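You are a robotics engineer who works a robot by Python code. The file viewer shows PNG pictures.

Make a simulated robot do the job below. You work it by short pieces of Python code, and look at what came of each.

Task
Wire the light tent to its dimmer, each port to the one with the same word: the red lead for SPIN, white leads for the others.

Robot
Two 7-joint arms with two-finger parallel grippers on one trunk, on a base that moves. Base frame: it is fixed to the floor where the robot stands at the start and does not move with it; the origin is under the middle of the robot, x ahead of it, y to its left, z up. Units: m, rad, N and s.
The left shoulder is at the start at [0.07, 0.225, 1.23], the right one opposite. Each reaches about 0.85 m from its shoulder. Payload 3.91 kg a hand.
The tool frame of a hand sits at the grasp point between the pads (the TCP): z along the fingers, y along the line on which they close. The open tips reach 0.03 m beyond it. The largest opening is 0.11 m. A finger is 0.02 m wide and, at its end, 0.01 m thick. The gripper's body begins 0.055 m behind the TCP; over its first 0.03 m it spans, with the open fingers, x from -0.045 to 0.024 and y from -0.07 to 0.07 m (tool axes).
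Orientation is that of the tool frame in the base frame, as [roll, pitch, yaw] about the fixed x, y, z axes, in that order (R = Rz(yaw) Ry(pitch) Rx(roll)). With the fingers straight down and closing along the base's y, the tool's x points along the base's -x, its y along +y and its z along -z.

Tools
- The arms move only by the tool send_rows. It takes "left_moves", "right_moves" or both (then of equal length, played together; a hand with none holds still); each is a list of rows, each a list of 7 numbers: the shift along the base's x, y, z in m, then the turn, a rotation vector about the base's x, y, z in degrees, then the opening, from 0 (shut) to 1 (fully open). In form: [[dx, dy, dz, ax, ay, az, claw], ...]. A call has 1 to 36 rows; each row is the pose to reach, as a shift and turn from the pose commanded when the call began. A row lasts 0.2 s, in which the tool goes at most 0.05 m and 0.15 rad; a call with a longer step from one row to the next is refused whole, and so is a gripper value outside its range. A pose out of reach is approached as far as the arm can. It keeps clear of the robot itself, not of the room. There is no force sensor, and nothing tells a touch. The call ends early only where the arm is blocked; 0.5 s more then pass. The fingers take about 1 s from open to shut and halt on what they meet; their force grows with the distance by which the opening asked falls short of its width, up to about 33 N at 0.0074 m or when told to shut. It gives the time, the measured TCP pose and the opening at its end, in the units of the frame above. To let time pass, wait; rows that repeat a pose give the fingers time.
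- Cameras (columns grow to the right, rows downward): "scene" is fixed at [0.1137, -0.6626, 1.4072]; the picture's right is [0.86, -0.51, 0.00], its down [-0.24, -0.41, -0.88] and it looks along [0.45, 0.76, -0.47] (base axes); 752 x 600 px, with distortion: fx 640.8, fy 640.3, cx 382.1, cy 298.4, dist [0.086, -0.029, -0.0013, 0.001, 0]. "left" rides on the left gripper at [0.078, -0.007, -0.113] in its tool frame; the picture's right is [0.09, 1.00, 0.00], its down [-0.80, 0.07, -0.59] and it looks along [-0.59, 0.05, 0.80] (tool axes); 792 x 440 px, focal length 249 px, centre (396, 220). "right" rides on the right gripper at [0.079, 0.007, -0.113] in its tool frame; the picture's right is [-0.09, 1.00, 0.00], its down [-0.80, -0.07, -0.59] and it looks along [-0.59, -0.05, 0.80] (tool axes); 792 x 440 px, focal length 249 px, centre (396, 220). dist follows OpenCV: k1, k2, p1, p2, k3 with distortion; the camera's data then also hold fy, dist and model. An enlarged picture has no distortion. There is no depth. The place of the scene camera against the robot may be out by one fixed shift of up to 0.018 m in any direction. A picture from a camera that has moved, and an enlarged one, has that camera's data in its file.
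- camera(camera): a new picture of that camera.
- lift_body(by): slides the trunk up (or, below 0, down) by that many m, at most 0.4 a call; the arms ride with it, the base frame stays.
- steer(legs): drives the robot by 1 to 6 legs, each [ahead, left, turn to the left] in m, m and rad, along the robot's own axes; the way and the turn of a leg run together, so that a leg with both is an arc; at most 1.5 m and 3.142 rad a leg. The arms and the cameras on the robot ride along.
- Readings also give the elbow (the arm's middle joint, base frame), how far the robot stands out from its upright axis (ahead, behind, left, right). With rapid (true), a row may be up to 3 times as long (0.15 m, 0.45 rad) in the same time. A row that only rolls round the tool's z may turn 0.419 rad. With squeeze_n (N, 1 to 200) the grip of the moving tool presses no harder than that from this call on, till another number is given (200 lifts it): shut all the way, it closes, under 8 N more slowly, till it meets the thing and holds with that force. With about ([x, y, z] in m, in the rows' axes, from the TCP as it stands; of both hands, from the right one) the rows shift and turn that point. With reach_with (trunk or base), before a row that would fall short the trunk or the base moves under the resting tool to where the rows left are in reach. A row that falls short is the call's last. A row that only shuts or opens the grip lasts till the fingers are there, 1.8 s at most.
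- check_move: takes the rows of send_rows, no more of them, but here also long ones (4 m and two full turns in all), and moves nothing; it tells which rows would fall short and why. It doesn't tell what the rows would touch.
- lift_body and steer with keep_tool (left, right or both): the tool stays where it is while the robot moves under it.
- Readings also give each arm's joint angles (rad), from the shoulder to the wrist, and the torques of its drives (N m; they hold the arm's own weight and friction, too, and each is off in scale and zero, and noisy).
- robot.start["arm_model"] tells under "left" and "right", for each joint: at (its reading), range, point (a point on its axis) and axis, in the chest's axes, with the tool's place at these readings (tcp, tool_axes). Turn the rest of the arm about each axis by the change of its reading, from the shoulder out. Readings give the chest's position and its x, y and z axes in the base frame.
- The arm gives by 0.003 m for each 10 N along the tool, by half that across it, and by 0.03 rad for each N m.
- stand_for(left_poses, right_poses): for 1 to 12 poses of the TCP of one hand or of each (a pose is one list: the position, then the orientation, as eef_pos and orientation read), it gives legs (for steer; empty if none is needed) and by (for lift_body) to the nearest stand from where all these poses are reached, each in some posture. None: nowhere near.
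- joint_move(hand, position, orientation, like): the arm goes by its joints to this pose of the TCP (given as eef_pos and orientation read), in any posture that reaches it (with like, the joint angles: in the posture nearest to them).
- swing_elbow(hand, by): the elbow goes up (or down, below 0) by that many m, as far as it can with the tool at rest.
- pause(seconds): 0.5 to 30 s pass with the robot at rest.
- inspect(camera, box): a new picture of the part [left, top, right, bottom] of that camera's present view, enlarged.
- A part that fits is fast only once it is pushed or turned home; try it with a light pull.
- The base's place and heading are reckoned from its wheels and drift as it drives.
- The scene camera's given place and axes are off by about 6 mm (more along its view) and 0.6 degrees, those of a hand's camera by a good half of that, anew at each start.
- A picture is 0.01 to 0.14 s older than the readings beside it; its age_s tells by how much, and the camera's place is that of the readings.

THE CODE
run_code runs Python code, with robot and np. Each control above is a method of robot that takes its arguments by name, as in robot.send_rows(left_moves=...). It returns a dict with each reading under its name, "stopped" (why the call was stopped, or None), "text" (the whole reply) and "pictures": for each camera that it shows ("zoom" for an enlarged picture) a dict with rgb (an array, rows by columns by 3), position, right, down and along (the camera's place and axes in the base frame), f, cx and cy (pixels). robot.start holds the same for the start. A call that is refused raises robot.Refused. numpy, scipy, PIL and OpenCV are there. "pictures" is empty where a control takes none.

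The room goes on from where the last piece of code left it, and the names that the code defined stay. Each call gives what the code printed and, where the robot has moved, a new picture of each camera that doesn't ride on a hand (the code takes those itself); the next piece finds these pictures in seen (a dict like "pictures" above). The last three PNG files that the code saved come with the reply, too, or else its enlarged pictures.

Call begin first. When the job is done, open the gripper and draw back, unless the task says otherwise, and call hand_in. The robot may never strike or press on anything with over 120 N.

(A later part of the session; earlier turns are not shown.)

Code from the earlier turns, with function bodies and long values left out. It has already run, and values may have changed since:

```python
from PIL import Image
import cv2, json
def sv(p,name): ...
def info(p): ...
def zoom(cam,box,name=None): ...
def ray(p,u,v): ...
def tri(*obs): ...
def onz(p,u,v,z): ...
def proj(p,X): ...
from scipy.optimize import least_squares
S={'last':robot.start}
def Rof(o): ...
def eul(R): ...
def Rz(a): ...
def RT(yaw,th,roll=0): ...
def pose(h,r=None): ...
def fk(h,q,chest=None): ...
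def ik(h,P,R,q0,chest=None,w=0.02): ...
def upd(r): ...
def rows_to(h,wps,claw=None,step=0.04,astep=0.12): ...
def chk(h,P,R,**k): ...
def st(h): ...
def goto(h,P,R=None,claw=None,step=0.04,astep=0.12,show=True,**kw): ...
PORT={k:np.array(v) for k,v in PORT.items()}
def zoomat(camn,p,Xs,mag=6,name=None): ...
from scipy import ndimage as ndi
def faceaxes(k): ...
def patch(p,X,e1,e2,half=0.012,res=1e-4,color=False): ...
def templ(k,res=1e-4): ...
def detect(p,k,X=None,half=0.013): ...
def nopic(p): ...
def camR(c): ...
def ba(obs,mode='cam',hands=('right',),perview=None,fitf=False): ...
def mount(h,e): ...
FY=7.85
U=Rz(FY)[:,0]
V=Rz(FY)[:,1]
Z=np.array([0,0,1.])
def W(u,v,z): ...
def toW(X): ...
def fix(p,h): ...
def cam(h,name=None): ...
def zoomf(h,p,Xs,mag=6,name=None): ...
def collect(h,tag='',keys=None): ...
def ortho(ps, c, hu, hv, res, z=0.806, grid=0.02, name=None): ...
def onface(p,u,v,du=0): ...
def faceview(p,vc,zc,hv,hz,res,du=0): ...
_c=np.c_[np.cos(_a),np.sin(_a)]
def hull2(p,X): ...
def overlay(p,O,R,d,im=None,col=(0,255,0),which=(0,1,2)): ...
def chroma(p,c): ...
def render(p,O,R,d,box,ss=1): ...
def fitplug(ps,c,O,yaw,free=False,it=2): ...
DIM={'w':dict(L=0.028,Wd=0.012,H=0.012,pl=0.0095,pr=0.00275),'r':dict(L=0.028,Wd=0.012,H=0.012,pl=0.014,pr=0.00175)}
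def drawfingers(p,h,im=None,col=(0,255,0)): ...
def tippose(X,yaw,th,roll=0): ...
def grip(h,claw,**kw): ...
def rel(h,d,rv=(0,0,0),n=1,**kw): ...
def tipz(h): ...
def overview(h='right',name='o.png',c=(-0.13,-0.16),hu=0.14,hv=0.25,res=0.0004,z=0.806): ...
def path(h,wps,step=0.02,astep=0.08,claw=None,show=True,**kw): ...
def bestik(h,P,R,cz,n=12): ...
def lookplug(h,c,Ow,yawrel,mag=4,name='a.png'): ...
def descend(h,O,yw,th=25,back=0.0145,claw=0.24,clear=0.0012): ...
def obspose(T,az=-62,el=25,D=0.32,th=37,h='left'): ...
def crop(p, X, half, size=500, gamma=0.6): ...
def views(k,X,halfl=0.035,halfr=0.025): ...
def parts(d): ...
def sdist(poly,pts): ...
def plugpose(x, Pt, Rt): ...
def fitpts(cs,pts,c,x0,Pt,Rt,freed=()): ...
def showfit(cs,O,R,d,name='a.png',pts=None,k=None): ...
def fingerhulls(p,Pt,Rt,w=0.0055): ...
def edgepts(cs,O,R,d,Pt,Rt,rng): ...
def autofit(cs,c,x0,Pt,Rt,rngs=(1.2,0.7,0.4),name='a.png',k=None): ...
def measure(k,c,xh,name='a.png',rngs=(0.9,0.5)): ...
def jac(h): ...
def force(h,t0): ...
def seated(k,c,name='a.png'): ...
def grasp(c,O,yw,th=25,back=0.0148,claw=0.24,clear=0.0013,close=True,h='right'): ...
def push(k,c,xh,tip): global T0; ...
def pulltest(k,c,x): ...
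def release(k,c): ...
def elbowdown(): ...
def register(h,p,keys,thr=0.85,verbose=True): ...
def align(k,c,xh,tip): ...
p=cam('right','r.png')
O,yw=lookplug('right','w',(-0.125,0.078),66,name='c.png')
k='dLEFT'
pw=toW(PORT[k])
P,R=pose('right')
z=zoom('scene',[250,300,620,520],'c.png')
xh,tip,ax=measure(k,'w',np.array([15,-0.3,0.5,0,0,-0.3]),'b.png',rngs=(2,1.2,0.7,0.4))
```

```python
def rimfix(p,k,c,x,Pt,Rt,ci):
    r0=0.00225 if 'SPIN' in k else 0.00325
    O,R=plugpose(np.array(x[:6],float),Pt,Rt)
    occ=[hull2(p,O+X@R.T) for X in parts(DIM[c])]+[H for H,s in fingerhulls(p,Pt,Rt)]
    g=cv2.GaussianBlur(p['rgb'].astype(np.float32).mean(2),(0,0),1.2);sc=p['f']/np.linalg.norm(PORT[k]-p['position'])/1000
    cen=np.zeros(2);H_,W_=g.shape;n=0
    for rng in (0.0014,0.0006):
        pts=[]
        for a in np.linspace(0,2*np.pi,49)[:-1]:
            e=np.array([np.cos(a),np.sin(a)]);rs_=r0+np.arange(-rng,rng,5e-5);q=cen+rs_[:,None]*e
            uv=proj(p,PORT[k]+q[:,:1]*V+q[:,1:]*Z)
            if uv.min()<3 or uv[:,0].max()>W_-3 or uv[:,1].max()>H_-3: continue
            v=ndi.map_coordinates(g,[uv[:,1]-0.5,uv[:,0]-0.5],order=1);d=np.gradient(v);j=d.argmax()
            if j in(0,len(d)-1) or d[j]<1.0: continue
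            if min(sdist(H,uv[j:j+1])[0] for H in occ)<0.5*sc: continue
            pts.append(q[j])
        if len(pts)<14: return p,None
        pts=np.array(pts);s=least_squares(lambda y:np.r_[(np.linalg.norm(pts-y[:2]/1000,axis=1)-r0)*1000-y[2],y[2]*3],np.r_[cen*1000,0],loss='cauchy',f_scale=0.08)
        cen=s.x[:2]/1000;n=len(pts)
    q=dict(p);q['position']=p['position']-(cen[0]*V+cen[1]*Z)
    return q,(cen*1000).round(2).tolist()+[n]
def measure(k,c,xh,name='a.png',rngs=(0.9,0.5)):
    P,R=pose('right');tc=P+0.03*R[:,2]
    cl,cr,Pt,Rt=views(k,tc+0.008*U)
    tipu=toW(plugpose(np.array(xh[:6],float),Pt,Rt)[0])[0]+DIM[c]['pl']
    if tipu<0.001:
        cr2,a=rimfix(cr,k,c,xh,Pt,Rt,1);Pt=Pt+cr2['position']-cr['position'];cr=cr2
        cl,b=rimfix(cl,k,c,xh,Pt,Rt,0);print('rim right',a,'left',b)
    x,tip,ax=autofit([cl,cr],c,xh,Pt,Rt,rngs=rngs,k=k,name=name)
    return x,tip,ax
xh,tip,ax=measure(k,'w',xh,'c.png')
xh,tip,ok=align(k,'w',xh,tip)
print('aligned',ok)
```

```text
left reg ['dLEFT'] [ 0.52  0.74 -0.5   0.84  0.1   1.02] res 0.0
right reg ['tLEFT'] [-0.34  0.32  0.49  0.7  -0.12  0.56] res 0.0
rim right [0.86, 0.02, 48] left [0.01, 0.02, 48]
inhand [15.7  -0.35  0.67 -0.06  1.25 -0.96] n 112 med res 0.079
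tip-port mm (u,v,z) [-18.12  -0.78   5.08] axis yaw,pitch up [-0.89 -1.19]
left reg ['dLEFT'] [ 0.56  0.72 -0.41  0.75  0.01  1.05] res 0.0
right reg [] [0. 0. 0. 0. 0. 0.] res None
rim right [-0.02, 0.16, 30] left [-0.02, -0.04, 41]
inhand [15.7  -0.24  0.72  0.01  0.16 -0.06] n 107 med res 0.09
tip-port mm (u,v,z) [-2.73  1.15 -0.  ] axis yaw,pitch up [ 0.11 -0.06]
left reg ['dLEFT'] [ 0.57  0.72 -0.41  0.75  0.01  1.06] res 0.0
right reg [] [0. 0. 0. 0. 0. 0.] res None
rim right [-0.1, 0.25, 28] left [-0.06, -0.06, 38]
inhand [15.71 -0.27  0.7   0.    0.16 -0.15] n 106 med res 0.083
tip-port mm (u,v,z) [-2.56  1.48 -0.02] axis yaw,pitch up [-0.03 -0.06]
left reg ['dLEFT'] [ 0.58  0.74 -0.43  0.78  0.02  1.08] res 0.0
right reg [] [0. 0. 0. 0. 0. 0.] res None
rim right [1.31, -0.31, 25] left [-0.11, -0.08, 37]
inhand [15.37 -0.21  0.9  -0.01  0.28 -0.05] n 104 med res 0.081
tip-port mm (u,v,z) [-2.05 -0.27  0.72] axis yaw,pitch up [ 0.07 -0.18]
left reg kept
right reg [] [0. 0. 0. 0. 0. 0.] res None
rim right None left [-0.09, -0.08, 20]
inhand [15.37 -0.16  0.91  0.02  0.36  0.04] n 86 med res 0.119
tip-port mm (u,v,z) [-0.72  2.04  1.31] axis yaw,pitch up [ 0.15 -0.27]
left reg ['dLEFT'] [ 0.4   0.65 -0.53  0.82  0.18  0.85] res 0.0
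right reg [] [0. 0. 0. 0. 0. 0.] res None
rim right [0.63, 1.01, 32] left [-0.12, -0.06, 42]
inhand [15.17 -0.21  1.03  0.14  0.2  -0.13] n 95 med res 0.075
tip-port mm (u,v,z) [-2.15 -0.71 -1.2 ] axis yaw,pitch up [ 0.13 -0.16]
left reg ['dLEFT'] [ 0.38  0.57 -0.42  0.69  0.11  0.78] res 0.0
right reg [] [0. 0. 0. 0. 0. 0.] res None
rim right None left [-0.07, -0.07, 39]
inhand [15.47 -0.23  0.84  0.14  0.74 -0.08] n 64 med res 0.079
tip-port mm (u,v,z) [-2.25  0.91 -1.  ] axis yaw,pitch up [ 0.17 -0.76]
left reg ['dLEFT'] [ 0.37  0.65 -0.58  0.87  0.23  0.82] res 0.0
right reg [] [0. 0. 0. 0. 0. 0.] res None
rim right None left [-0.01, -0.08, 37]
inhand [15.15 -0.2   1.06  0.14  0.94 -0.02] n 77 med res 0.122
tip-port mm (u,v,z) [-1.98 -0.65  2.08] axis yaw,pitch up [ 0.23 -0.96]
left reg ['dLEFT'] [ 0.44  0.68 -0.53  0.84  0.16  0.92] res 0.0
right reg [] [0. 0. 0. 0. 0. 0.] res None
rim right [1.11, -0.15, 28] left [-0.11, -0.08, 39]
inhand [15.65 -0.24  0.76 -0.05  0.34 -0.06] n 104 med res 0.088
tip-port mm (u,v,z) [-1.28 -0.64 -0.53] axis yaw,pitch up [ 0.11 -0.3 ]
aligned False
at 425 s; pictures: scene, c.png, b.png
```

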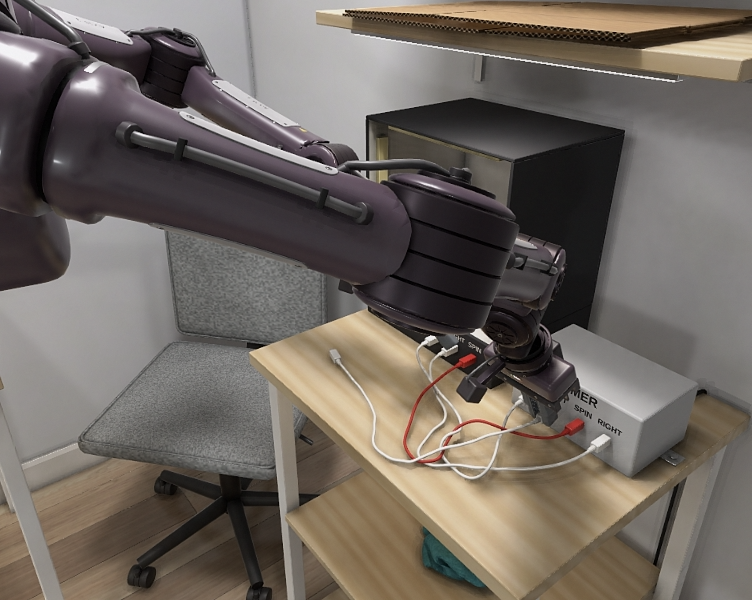

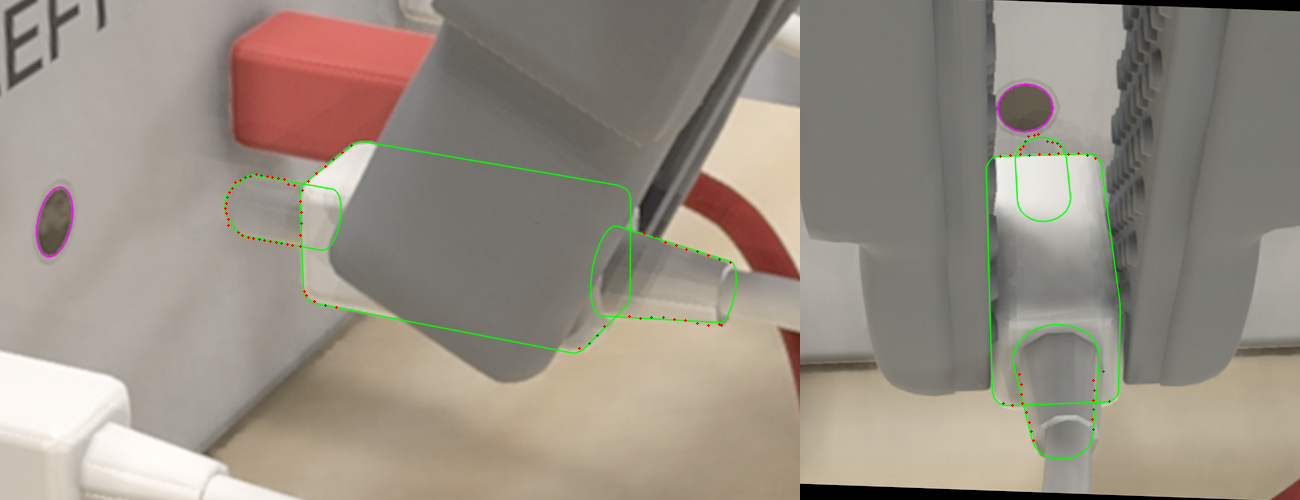

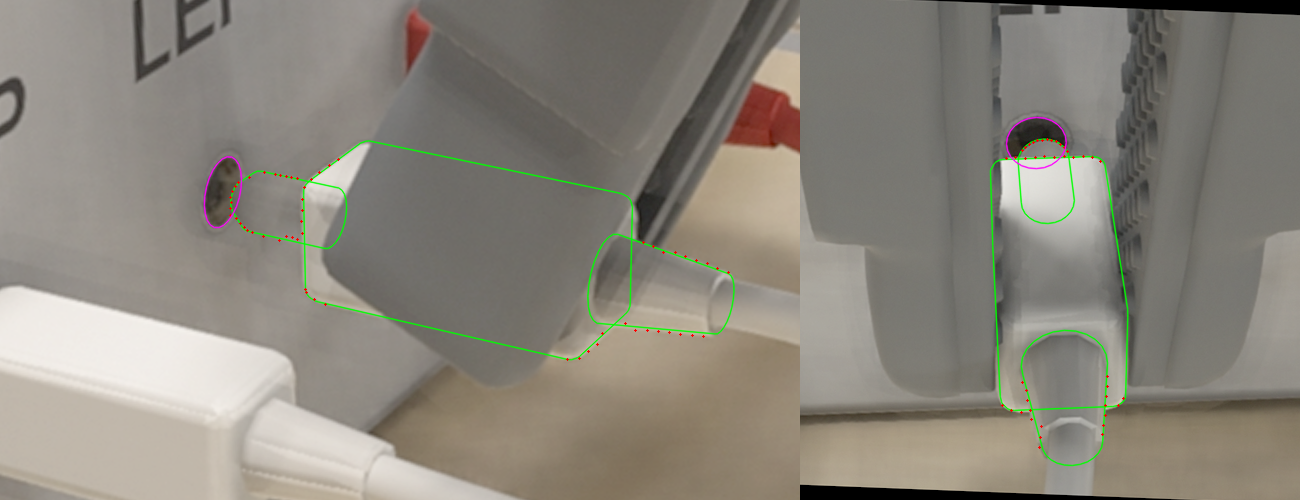

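```python
_rimfix=rimfix
def rimfix(p,k,c,x,Pt,Rt,ci):
    r0=0.00225 if 'SPIN' in k else 0.00325
    O,R=plugpose(np.array(x[:6],float),Pt,Rt)
    g=cv2.GaussianBlur(p['rgb'].astype(np.float32).mean(2),(0,0),2.0);mask=np.ones(g.shape,np.uint8)
    for H in [hull2(p,O+X@R.T) for X in parts(DIM[c])]+[H for H,s in fingerhulls(p,Pt,Rt)]: cv2.fillConvexPoly(mask,np.round(H).astype(np.int32),0)
    best=(-1e9,None)
    for a in np.arange(-0.003,0.0031,0.00025):
        for b in np.arange(-0.003,0.0031,0.00025):
            v=[];m=1
            for rr in (r0-0.0005,r0+0.0004):
                uv=proj(p,PORT[k]+(a+rr*_c[:,:1])*V+(b+rr*_c[:,1:])*Z)-0.5
                v.append(ndi.map_coordinates(g,[uv[:,1],uv[:,0]],order=1));m=m*ndi.map_coordinates(mask,[uv[:,1],uv[:,0]],order=0)
            s=(np.clip(v[1]-v[0],-50,50)*m).sum()
            if s>best[0]: best=(s,np.array([a,b]))
    q=dict(p);sh=best[1][0]*V+best[1][1]*Z;q['position']=p['position']-sh
    q2,inf=_rimfix(q,k,c,x,Pt-sh if ci==1 else Pt,Rt,ci)
    return q2,((best[1]*1000).round(2).tolist(),inf)
def leftcrop(k,reg=False):
    pl=cam('left');X=PORT[k]-0.012*U+0.006*Z;z=zoomf('left',pl,[X],6)
    if reg: z=register('left',pl,[k])(z)
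    return crop(z,X,0.04,(900,600))
def labelpatch(p,k,half): return patch(p,PORT[k]+0.019*Z+0.008*V,-V,-Z,half)
def depthL(k,c,ref,d0,name='a.png'):
    p=leftcrop(k);m=cv2.matchTemplate(labelpatch(p,k,0.0115),ref,cv2.TM_CCOEFF_NORMED)
    j,i=np.unravel_index(m.argmax(),m.shape);N=(m.shape[0]-1)//2
    p['position']=p['position']-(-(i-N)*V-(j-N)*Z)*1e-4
    Pt,Rt=pose('right');d=d0;R=Rz(FY)
    for rng in (2.0,1.0,0.5):
        O=PORT[k]+(d-DIM[c]['pl'])*U;pts=[q for q in edgepts([p],O,R,DIM[c],Pt,Rt,rng) if q[1]!=1 and len(q[2])];PP=parts(DIM[c])
        f=lambda y:np.concatenate([sdist(hull2(p,PORT[k]+(y[0]/1000-DIM[c]['pl'])*U+y[1]/1000*Z+PP[pi]@R.T),np.array(q))*0.089 for _,pi,q in pts]+[[y[1]*0.5]])
        y=least_squares(f,[d*1000,0],loss='cauchy',f_scale=0.15).x;d=y[0]/1000
    showfit([p],PORT[k]+(d-DIM[c]['pl'])*U+y[1]/1000*Z,R,DIM[c],name,pts,k)
    print('  label match',round(float(m.max()),2),'depth',y.round(2))
    return d
for i in range(5):
    e=toW(tip)-toW(PORT[k]);lat=np.hypot(e[1],e[2])
    if lat<0.00055: break
    rel('right',(-0.0012-e[0])*U-0.65*(e[1]*V+e[2]*Z),n=2);upd(robot.pause(seconds=0.5))
    xh,tip,ax=measure(k,'w',xh,'b.png')
p=leftcrop(k);Pt,Rt=pose('right');p,inf=rimfix(p,k,'w',xh,Pt,Rt,0);print(inf)
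ref=labelpatch(p,k,0.007)
d=depthL(k,'w',ref,toW(tip)[0])
```

```text
left reg ['dLEFT'] [ 0.45  0.69 -0.52  0.84  0.15  0.93] res 0.0
right reg [] [0. 0. 0. 0. 0. 0.] res None
rim right ([0.0, 1.5], [-0.13, -0.03, 29]) left ([0.0, 0.0], [-0.12, -0.06, 34])
inhand [14.92 -0.25  1.2   0.14  0.02 -0.28] n 95 med res 0.075
tip-port mm (u,v,z) [-1.46  0.07 -0.64] axis yaw,pitch up [-0.11  0.02]
left reg ['dLEFT'] [ 0.45  0.69 -0.53  0.84  0.15  0.93] res 0.0
right reg [] [0. 0. 0. 0. 0. 0.] res None
rim right ([0.0, 1.5], [-0.14, 0.0, 29]) left ([0.0, 0.0], [-0.1, -0.05, 37])
inhand [14.94 -0.23  1.17  0.14  0.12 -0.24] n 96 med res 0.083
tip-port mm (u,v,z) [-1.44  0.11 -0.63] axis yaw,pitch up [-0.06 -0.08]
left reg ['dLEFT'] [ 0.45  0.71 -0.56  0.88  0.17  0.94] res 0.0
right reg [] [0. 0. 0. 0. 0. 0.] res None
rim right ([0.0, 1.0], [0.4, -0.15, 17]) left ([0.0, -0.25], [-0.08, 0.15, 37])
inhand [15.26 -0.17  0.97  0.04  0.29 -0.01] n 103 med res 0.103
tip-port mm (u,v,z) [-0.81 -0.97  0.29] axis yaw,pitch up [ 0.16 -0.26]
left reg ['dLEFT'] [ 0.44  0.7  -0.56  0.87  0.18  0.92] res 0.0
right reg [] [0. 0. 0. 0. 0. 0.] res None
rim right ([0.75, 0.75], [0.01, -0.3, 26]) left ([0.0, 0.0], [-0.16, -0.11, 35])
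inhand [15.52 -0.2   0.8  -0.15  0.38 -0.01] n 105 med res 0.098
tip-port mm (u,v,z) [-1.08 -0.08  0.01] axis yaw,pitch up [ 0.16 -0.34]
([-2.25, 0.0], [-0.09, -0.01, 32])
  label match 1.0 depth [-1.14  0.06]
at 429 s; pictures: scene, b.png, a.png
```

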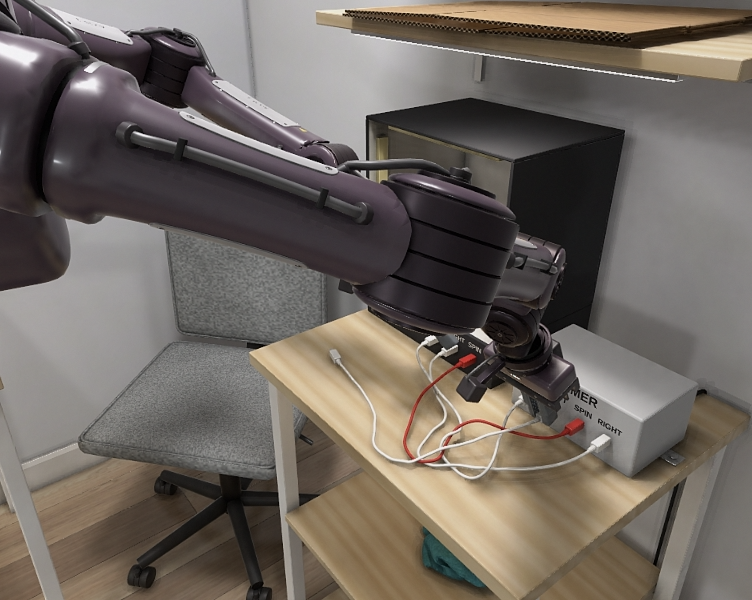

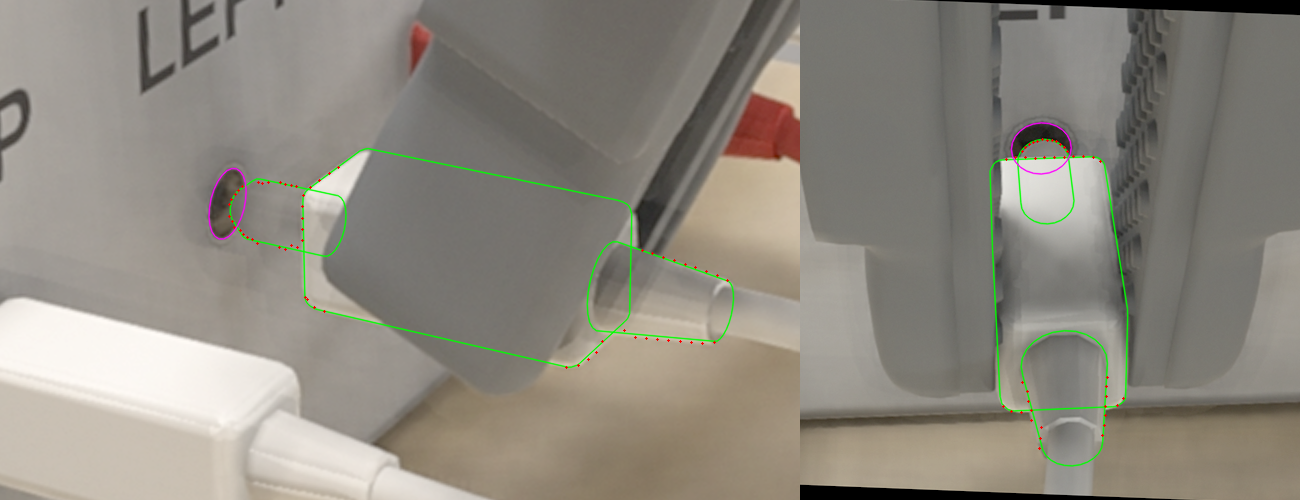

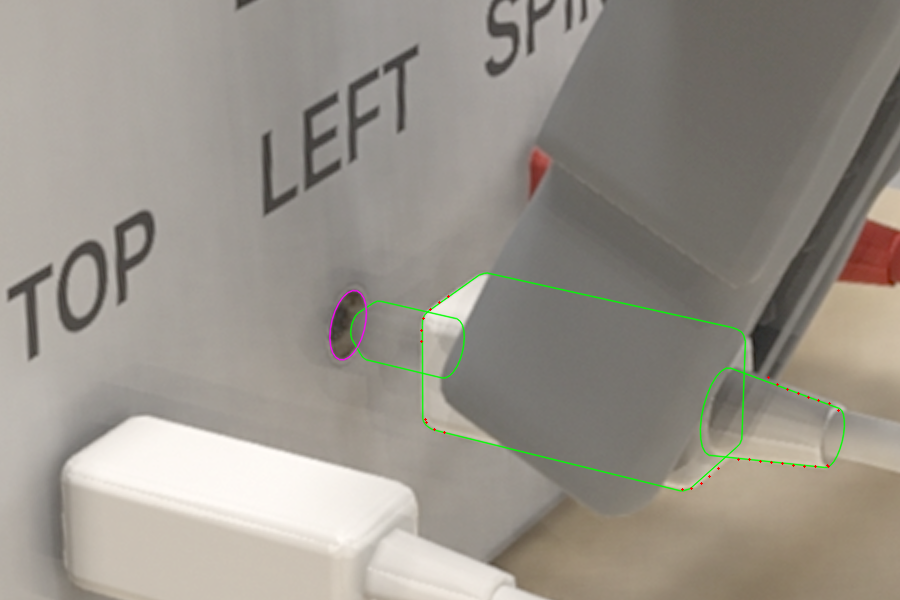

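```python
def tipu():
    P,R=pose('right');return (P+0.03*R[:,2])@U
def push2(k,c,ref,d):
    global T0
    T0=np.array(S['last']['right_joint torques']);L=DIM[c]['pl'];u0=tipu();d0=d
    mv=0.004-d
    for i in range(8):
        r=rel('right',mv*U,n=int(mv/0.001)+1);upd(robot.pause(seconds=0.5))
        d=depthL(k,c,ref,min(L,d0+tipu()-u0));F=force('right',T0);print('  F',F,'by arm',round((d0+tipu()-u0)*1000,1))
        if r['stopped'] or (d<0.002 and F[0]>9) or np.linalg.norm(F)>22: return d,False
        if d>L-0.0006 and F[0]>14: break
        mv=0.004 if d<L-0.003 else 0.0025
    else: return d,False
    rel('right',-(F[0]/2.3+0.3)/1000*U,n=4);upd(robot.pause(seconds=0.5))
    for i in range(3):
        F=force('right',T0)
        if F[0]<-1.5: break
        rel('right',-min(2.0,(F[0]+2.3)/2.3)/1000*U,n=2);upd(robot.pause(seconds=0.5))
    d=depthL(k,c,ref,d,'b.png');print('  pull F',force('right',T0))
    return d,True
d,ok=push2(k,'w',ref,d);print(d,ok)
```

```text
label match 0.99 depth [1.99 0.14]
  F [ 2.8  0.2 -0.3] by arm 2.8
  label match 0.98 depth [4.87 0.39]
  F [ 7.1  0.1 -1.7] by arm 4.9
  label match 0.98 depth [8.79 0.36]
  F [ 7.1 -0.4 -1.6] by arm 8.4
  label match 0.98 depth [9.45 0.35]
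  F [10.2 -0.  -2. ] by arm 9.6
  label match 0.98 depth [ 8.97 -0.23]
  F [14.3 -0.5 -2.9] by arm 9.5
  label match 0.97 depth [9.25 0.07]
  pull F [-2.5 -0.5 -0.2]
0.009254626410980474 True
at 440 s; pictures: scene, a.png, b.png
```

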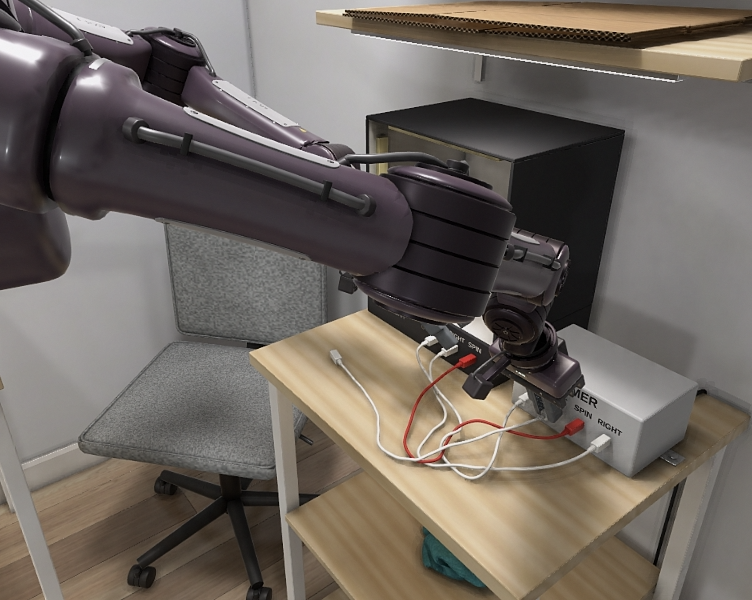

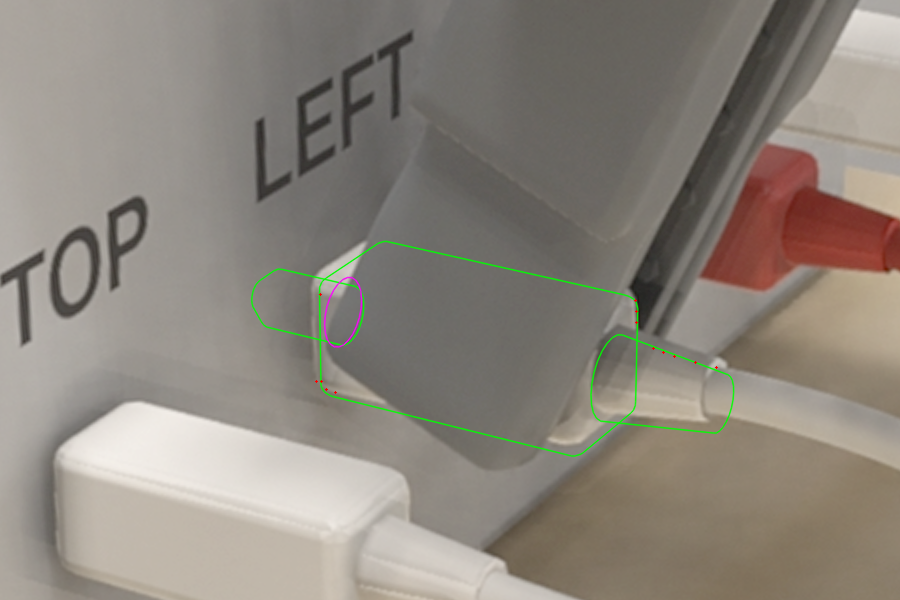

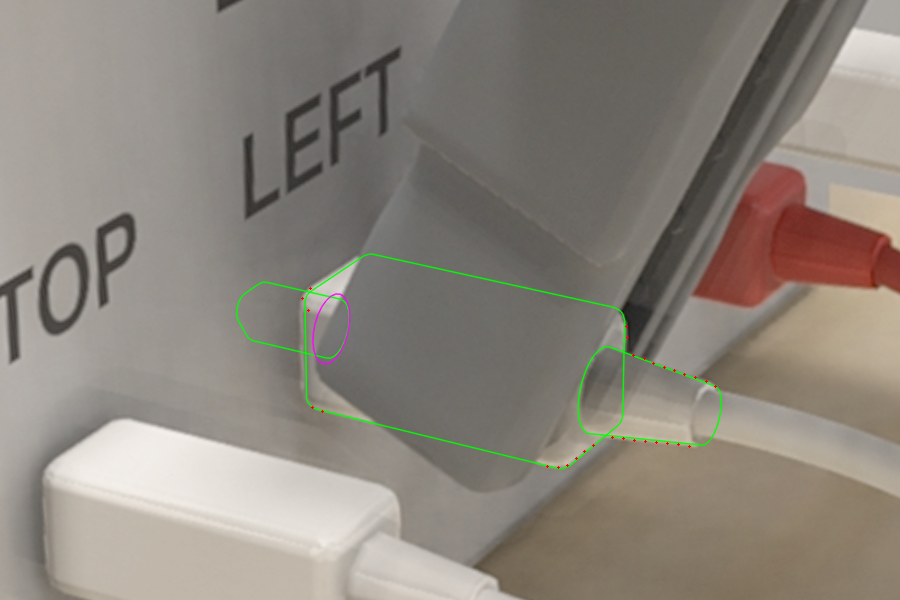

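```python
def seatedL(k,c,ref,name='b.png'):
    p=leftcrop(k);m=cv2.matchTemplate(labelpatch(p,k,0.0115),ref,cv2.TM_CCOEFF_NORMED)
    j,i=np.unravel_index(m.argmax(),m.shape);N=(m.shape[0]-1)//2
    p['position']=p['position']-(-(i-N)*V-(j-N)*Z)*1e-4
    Image.fromarray(np.hstack([p['rgb'][:,200:],overlay(p,PORT[k],Rz(FY),DIM[c],which=(0,2))[:,200:]])).save(name);print(m.max())
release(k,'w');seatedL(k,'w',ref)
goto('left',*obspose(PORT['tRIGHT']-0.03*U+0.02*Z,th=45),show=False)
goto('left',*tippose(W(-0.17,0.28,0.97),FY-55,30),show=False)
goto('right',*tippose(W(-0.13,-0.1,0.90),FY+30,24),step=0.03,show=False)
goto('right',*tippose(W(-0.155,0.065,0.87),FY+70,23),claw=0.3,step=0.03);upd(robot.pause(seconds=0.5))
p=cam('right');z=zoomf('right',p,[W(-0.145,0.09,0.807)],3.5,'a.png')
ortho([p,z],(-0.145,0.08),0.05,0.07,0.0002,z=0.807,grid=0.01,name='o.png')
```

```text
right P [ 0.6563 -0.1653  0.8662] eul [-179.91   25.15 -171.89] w 0.0217 q [ 1.2   0.44 -1.72  1.02 -0.72 -0.3   1.91] elb [0.3297, -0.3332, 1.2294] chest [0.0079, -0.0001, 1.3341] t 443.0
left reg kept
0.98824346
right P [0.4852 0.1205 0.8983] eul [ 179.97   22.86 -101.64] w 0.0326 q [ 1.28  0.08 -1.83  1.23 -0.82 -0.09  1.31] elb [0.3573, -0.2273, 1.2455] chest [0.0047, 0.0018, 1.3357] t 452.4
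at 453 s; pictures: scene, b.png, a.png, o.png
```

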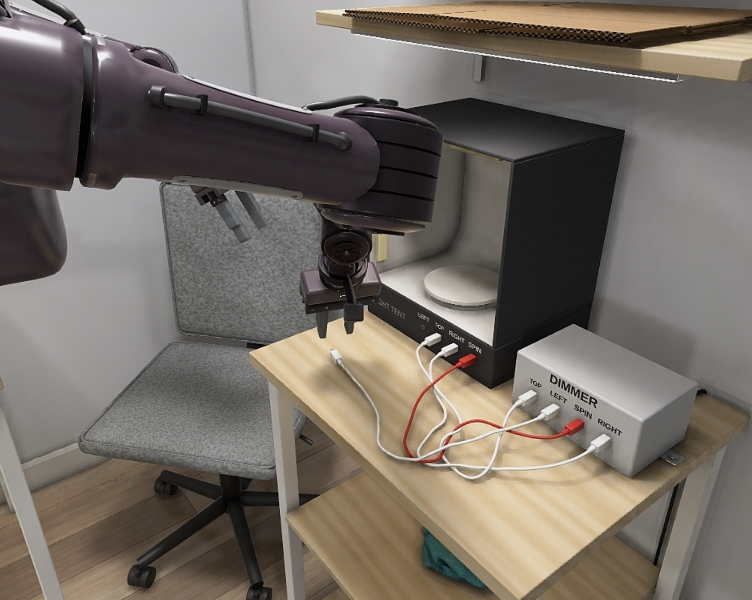

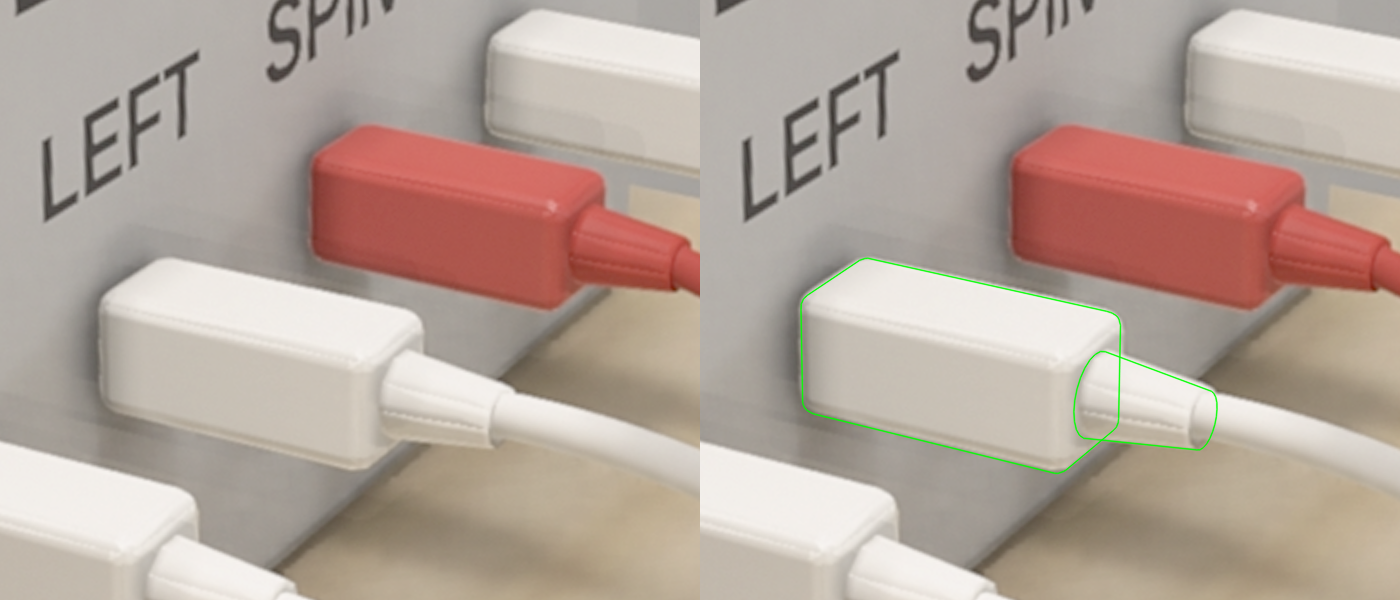

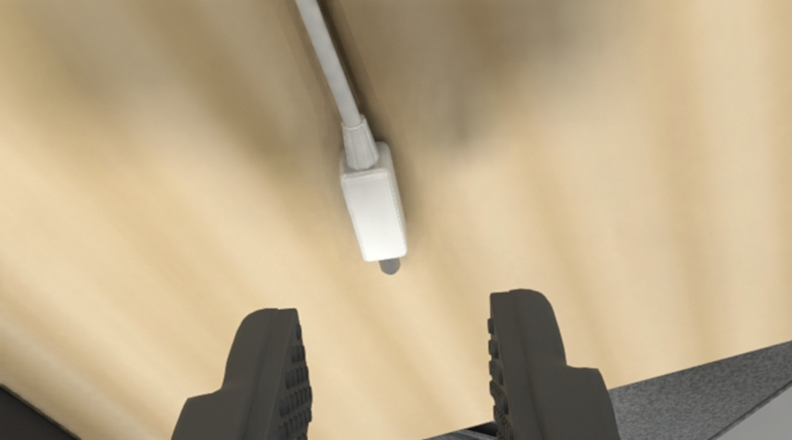

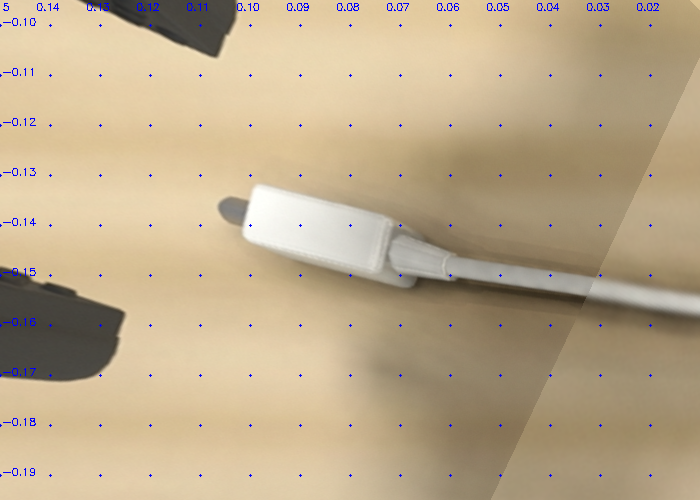

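```python
upd(robot.lift_body(by=-0.045,keep_tool='both'));upd(robot.pause(seconds=0.5));st('right')
O,yw=lookplug('right','w',(-0.139,0.096),76,name='c.png')
grasp('w',O,yw,th=25,back=0.014,clear=0.0008,claw=0.24)
k='tLEFT';pw=toW(PORT[k])
P,R=pose('right')
wp=[(P+[0,0,0.025],R),tippose(W(-0.10,0.06,0.85),FY+40,25),tippose(W(-0.06,0.03,0.85),FY+5,25),tippose(W(-0.045,pw[1],0.842),FY,25)]
print(robot.check_move(right_moves=rows_to('right',wp+[tippose(W(-0.005,pw[1],0.84),FY,25)],None,0.015,0.08))['text'])
```

```text
right P [0.4858 0.1217 0.8967] eul [ 179.97   22.75 -101.64] w 0.0326 q [ 1.36  0.11 -1.79  1.32 -0.89 -0.08  1.38] elb [0.3635, -0.2375, 1.2264] chest [0.0054, 0.0033, 1.2902] t 454.7
plug [-0.1377  0.0964  0.8069] yawrel 75.3 err 0.159
refit [-0.1384  0.0977  0.8069] 75.3 0.172
tipz 0.802
right P [0.4945 0.14   0.8329] eul [-179.74   25.15  -96.72] w 0.0106 q [ 1.25 -0.01 -1.86  1.06 -0.75  0.01  1.18] elb [0.3542, -0.2077, 1.1883] chest [0.0054, 0.0035, 1.2902] t 459.3
every row is in reach
at 459 s; pictures: scene, c.png, a.png
```

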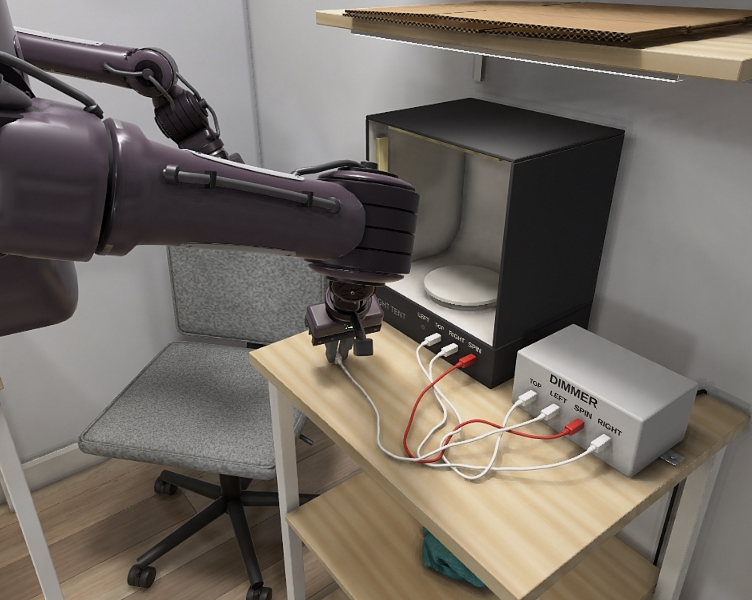

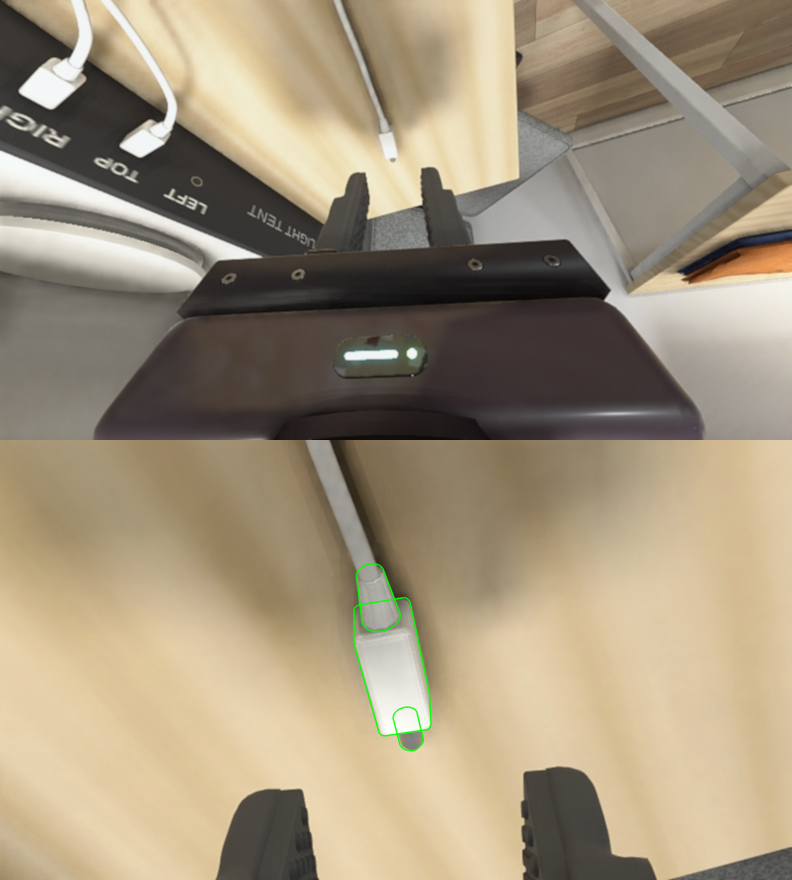

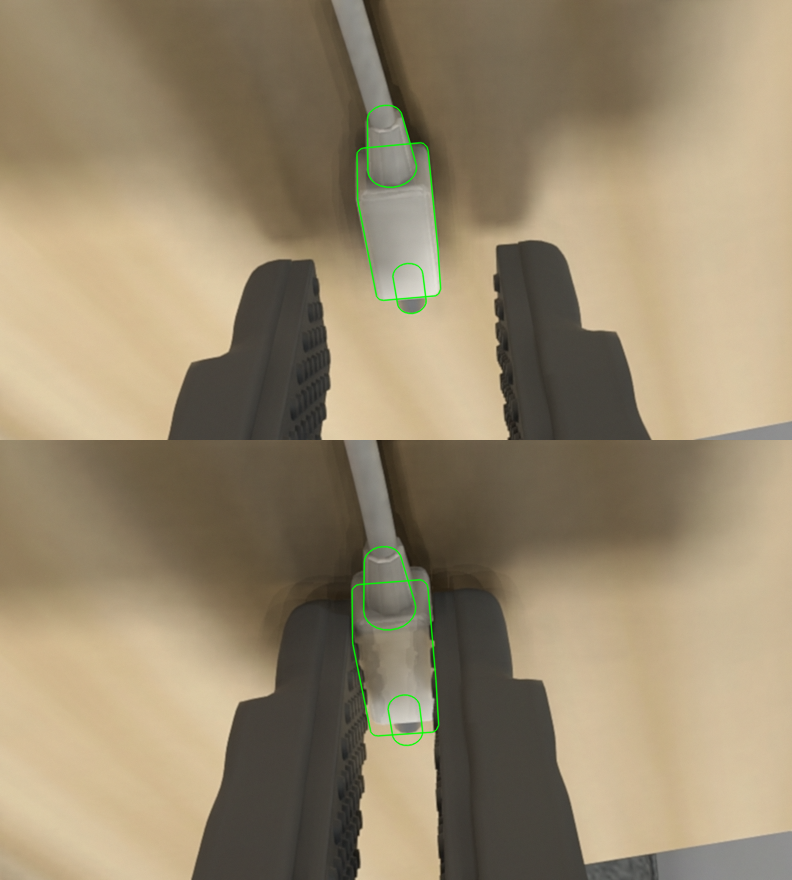

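```python
path('right',wp,step=0.012)
goto('left',*obspose(PORT[k]-0.02*U,th=45),claw=0.5,step=0.03)
upd(robot.pause(seconds=0.5))
xh,tip,ax=measure(k,'w',np.array([13.5,-0.3,0,0,0,-0.3]),'b.png',rngs=(2,1.2,0.7,0.4))
```

```text
right P [0.5886 0.108  0.8678] eul [ 179.97   25.04 -171.83] w 0.0106 q [ 1.19 -0.13 -1.58  0.84 -0.97 -0.6   2.2 ] elb [0.3415, -0.1663, 1.1783] chest [0.0059, 0.0026, 1.2891] t 464.0
left P [0.5416 0.24   0.9517] eul [-179.51   44.69  126.17] w 0.0553 q [ 1.42  1.21 -1.87  1.74 -0.44  0.21  1.17] elb [0.188, 0.4982, 1.2637] chest [0.0061, 0.0026, 1.2891] t 466.2
left reg ['tLEFT'] [-0.36 -0.24 -0.08 -0.06  0.25 -0.51] res 0.0
right reg ['tLEFT'] [ 0.22 -1.17  0.2  -0.39 -0.22 -0.72] res 0.0
rim right ([0.0, 0.0], [0.02, 0.01, 48]) left ([0.0, 0.0], [-0.01, 0.0, 48])
inhand [13.87 -0.05 -0.71 -0.06  0.35  0.27] n 116 med res 0.078
tip-port mm (u,v,z) [-19.52  -0.14   2.15] axis yaw,pitch up [ 0.68 -0.31]
at 467 s; pictures: scene, b.png
```

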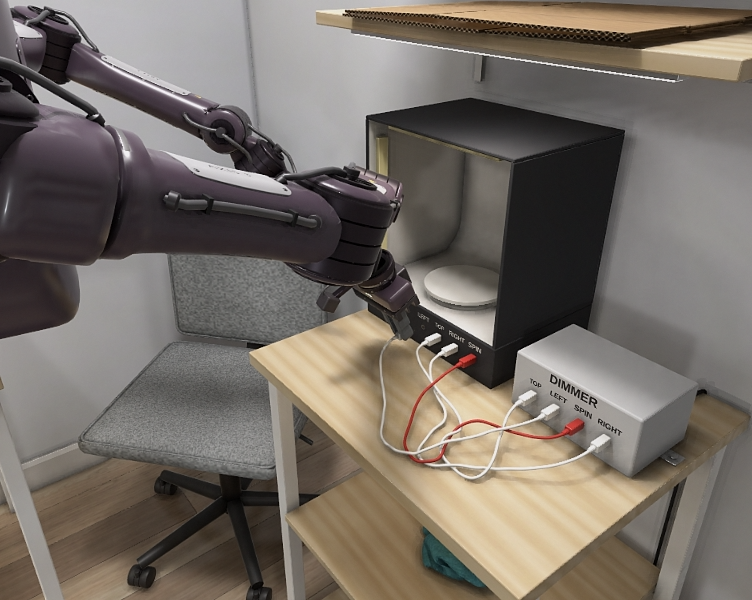

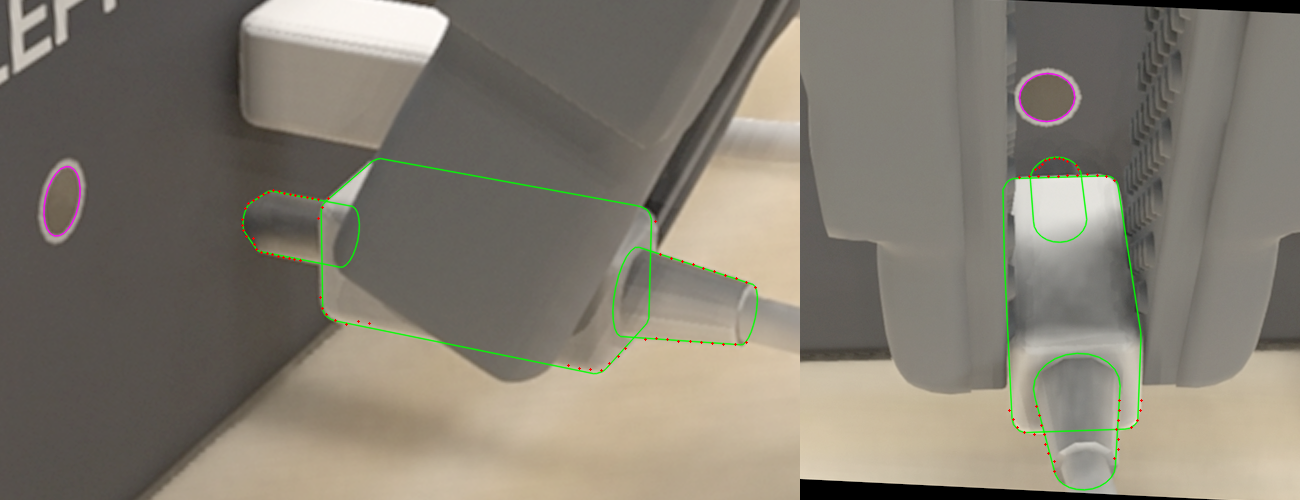

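```python
p=leftcrop(k);Pt,Rt=pose('right');p,inf=rimfix(p,k,'w',xh,Pt,Rt,0);print(inf)
ref=labelpatch(p,k,0.007)
xh,tip,ok=align(k,'w',xh,tip)
print('aligned',ok)
d=depthL(k,'w',ref,toW(tip)[0])
```

```text
([1.25, 0.5], [-0.08, 0.1, 48])
left reg ['tLEFT'] [-0.31 -0.21 -0.07 -0.05  0.22 -0.45] res 0.0
right reg [] [0. 0. 0. 0. 0. 0.] res None
rim right ([1.0, -0.75], [-0.08, -0.12, 31]) left ([0.0, 0.0], [0.01, 0.01, 48])
inhand [15.19 -0.   -1.62 -0.1   0.21  0.33] n 103 med res 0.098
tip-port mm (u,v,z) [-4.03 -0.38  0.72] axis yaw,pitch up [ 0.78 -0.17]
left reg kept
right reg [] [0. 0. 0. 0. 0. 0.] res None
rim right ([2.0, -0.5], [-0.01, -0.28, 27]) left ([0.0, 0.0], [0.08, -0.02, 32])
inhand [14.38 -0.   -1.16 -0.15  0.03  0.31] n 117 med res 0.088
tip-port mm (u,v,z) [-1.39  0.19  0.51] axis yaw,pitch up [0.76 0.01]
left reg kept
right reg [] [0. 0. 0. 0. 0. 0.] res None
rim right ([1.75, -0.75], [0.06, 0.08, 25]) left ([0.0, 0.0], [0.06, -0.02, 36])
inhand [15.03 -0.05 -1.55  0.02 -0.1   0.54] n 116 med res 0.091
tip-port mm (u,v,z) [-0.36 -0.57 -0.36] axis yaw,pitch up [0.87 0.14]
left reg kept
right reg [] [0. 0. 0. 0. 0. 0.] res None
rim right ([0.75, -1.75], [-0.02, -0.02, 28]) left ([0.0, 0.0], [0.01, -0.03, 32])
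inhand [14.59 -0.04 -1.23 -0.02 -0.11  0.32] n 115 med res 0.086
tip-port mm (u,v,z) [-0.94  0.17  0.07] axis yaw,pitch up [0.77 0.15]
aligned True
  label match 1.0 depth [-1.3   0.17]
at 473 s; pictures: scene, b.png, a.png
```

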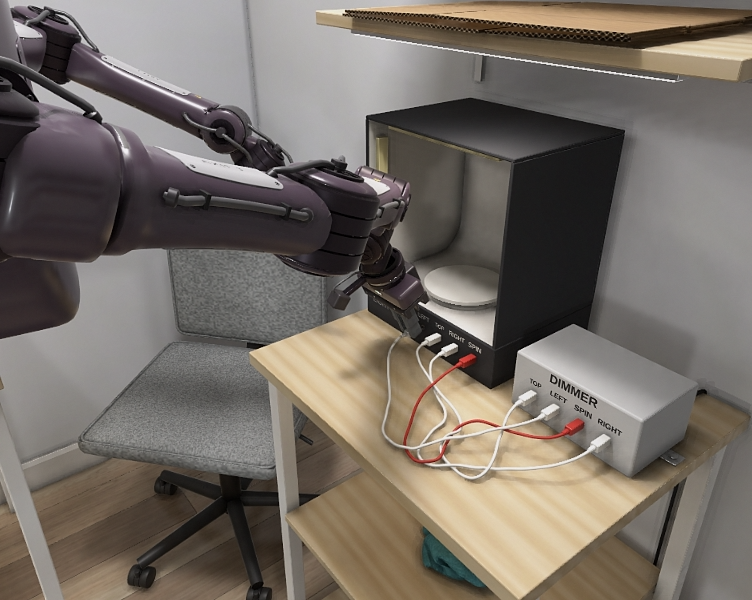

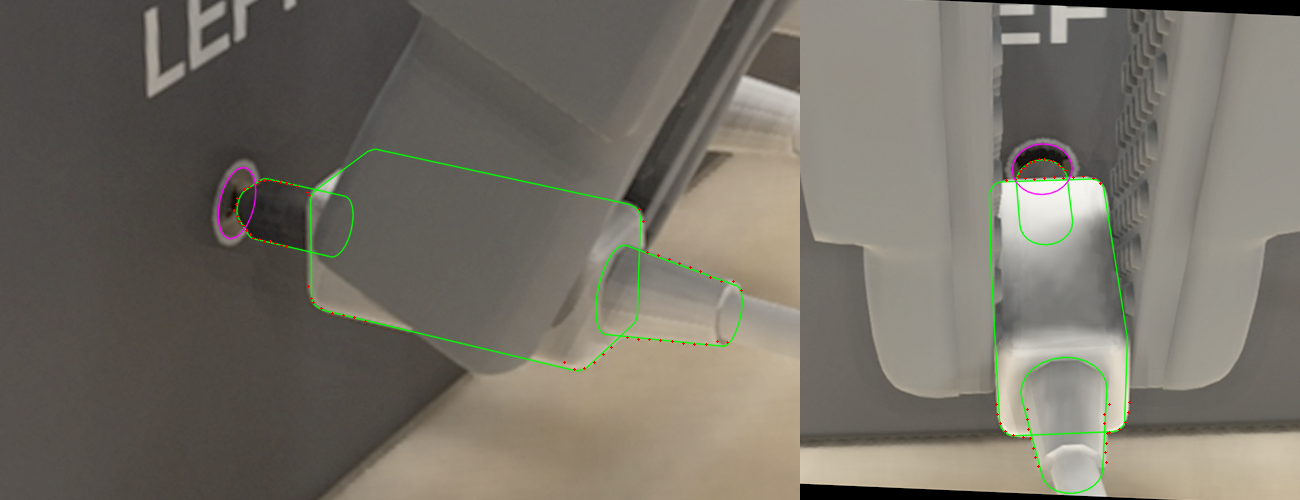

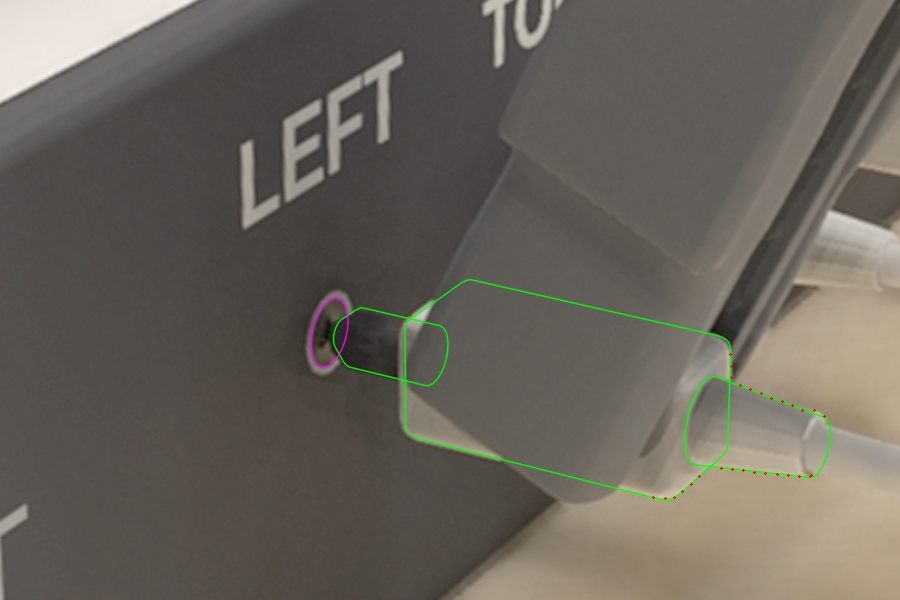

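```python
d,ok=push2(k,'w',ref,-0.001);print(d,ok)
if ok and d>0.0088:
    release(k,'w');seatedL(k,'w',ref)
```

```text
label match 0.99 depth [2.22 0.39]
  F [ 3.8  0.2 -0.5] by arm 3.4
  label match 0.99 depth [4.07 0.46]
  F [ 7.3  1.6 -1.2] by arm 4.6
  label match 0.99 depth [8.93 0.4 ]
  F [ 7.7  1.  -2. ] by arm 9.2
  label match 0.98 depth [8.7  0.35]
  F [11.2  2.  -3.2] by arm 9.2
  label match 0.98 depth [8.68 0.41]
  F [17.   3.2 -3.7] by arm 9.3
  label match 0.98 depth [ 9.12 -0.02]
  F [22.5  3.2 -3.9] by arm 9.4
0.009123098343651489 False
at 482 s; pictures: scene, a.png
```

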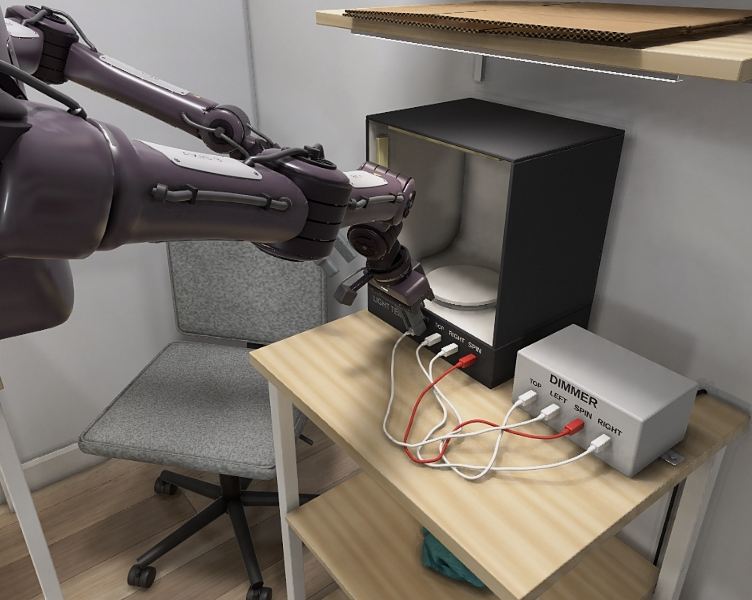

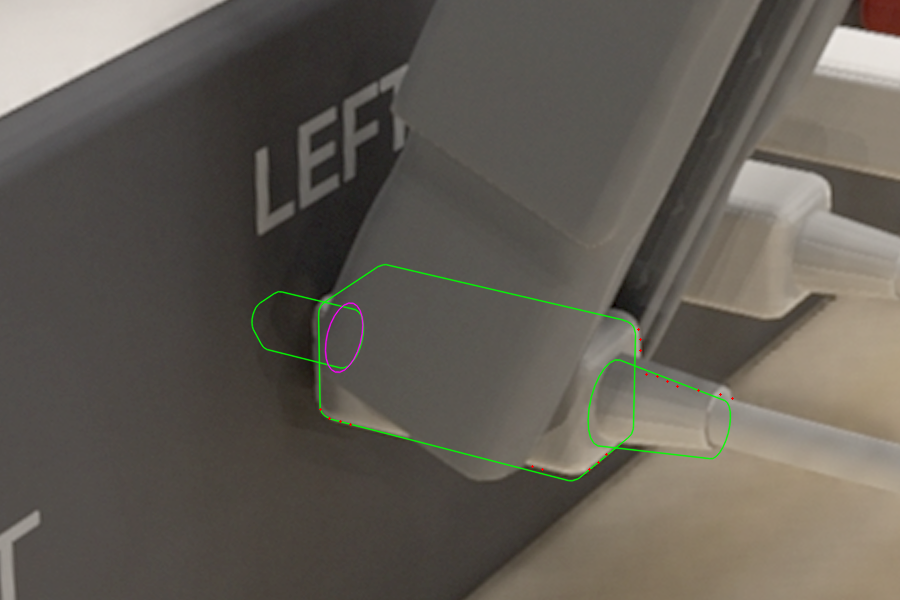

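```python
rel('right',-0.009*U,n=5);upd(robot.pause(seconds=0.5))
for i in range(4):
    F=force('right',T0);print(F)
    if F[0]<-1.5: break
    rel('right',-min(2.0,(F[0]+2.3)/2.3)/1000*U,n=2);upd(robot.pause(seconds=0.5))
d=depthL(k,'w',ref,0.0094,'a.png');print(force('right',T0))
release(k,'w');seatedL(k,'w',ref)
```

```text
[ 5.3  0.7 -1.5]
[ 0.8  0.6 -1.4]
[-2.3 -0.3 -1.2]
  label match 0.99 depth [ 8.84 -0.06]
[-2.3 -0.3 -1.2]
right P [0.6178 0.1121 0.8684] eul [ 179.91   25.04 -171.89] w 0.0216 q [ 1.19 -0.23 -1.56  0.62 -0.92 -0.53  2.08] elb [0.3391, -0.1391, 1.1818] chest [0.0046, 0.0031, 1.2891] t 487.9
left reg kept
0.9963582
at 490 s; pictures: scene, a.png, b.png
```

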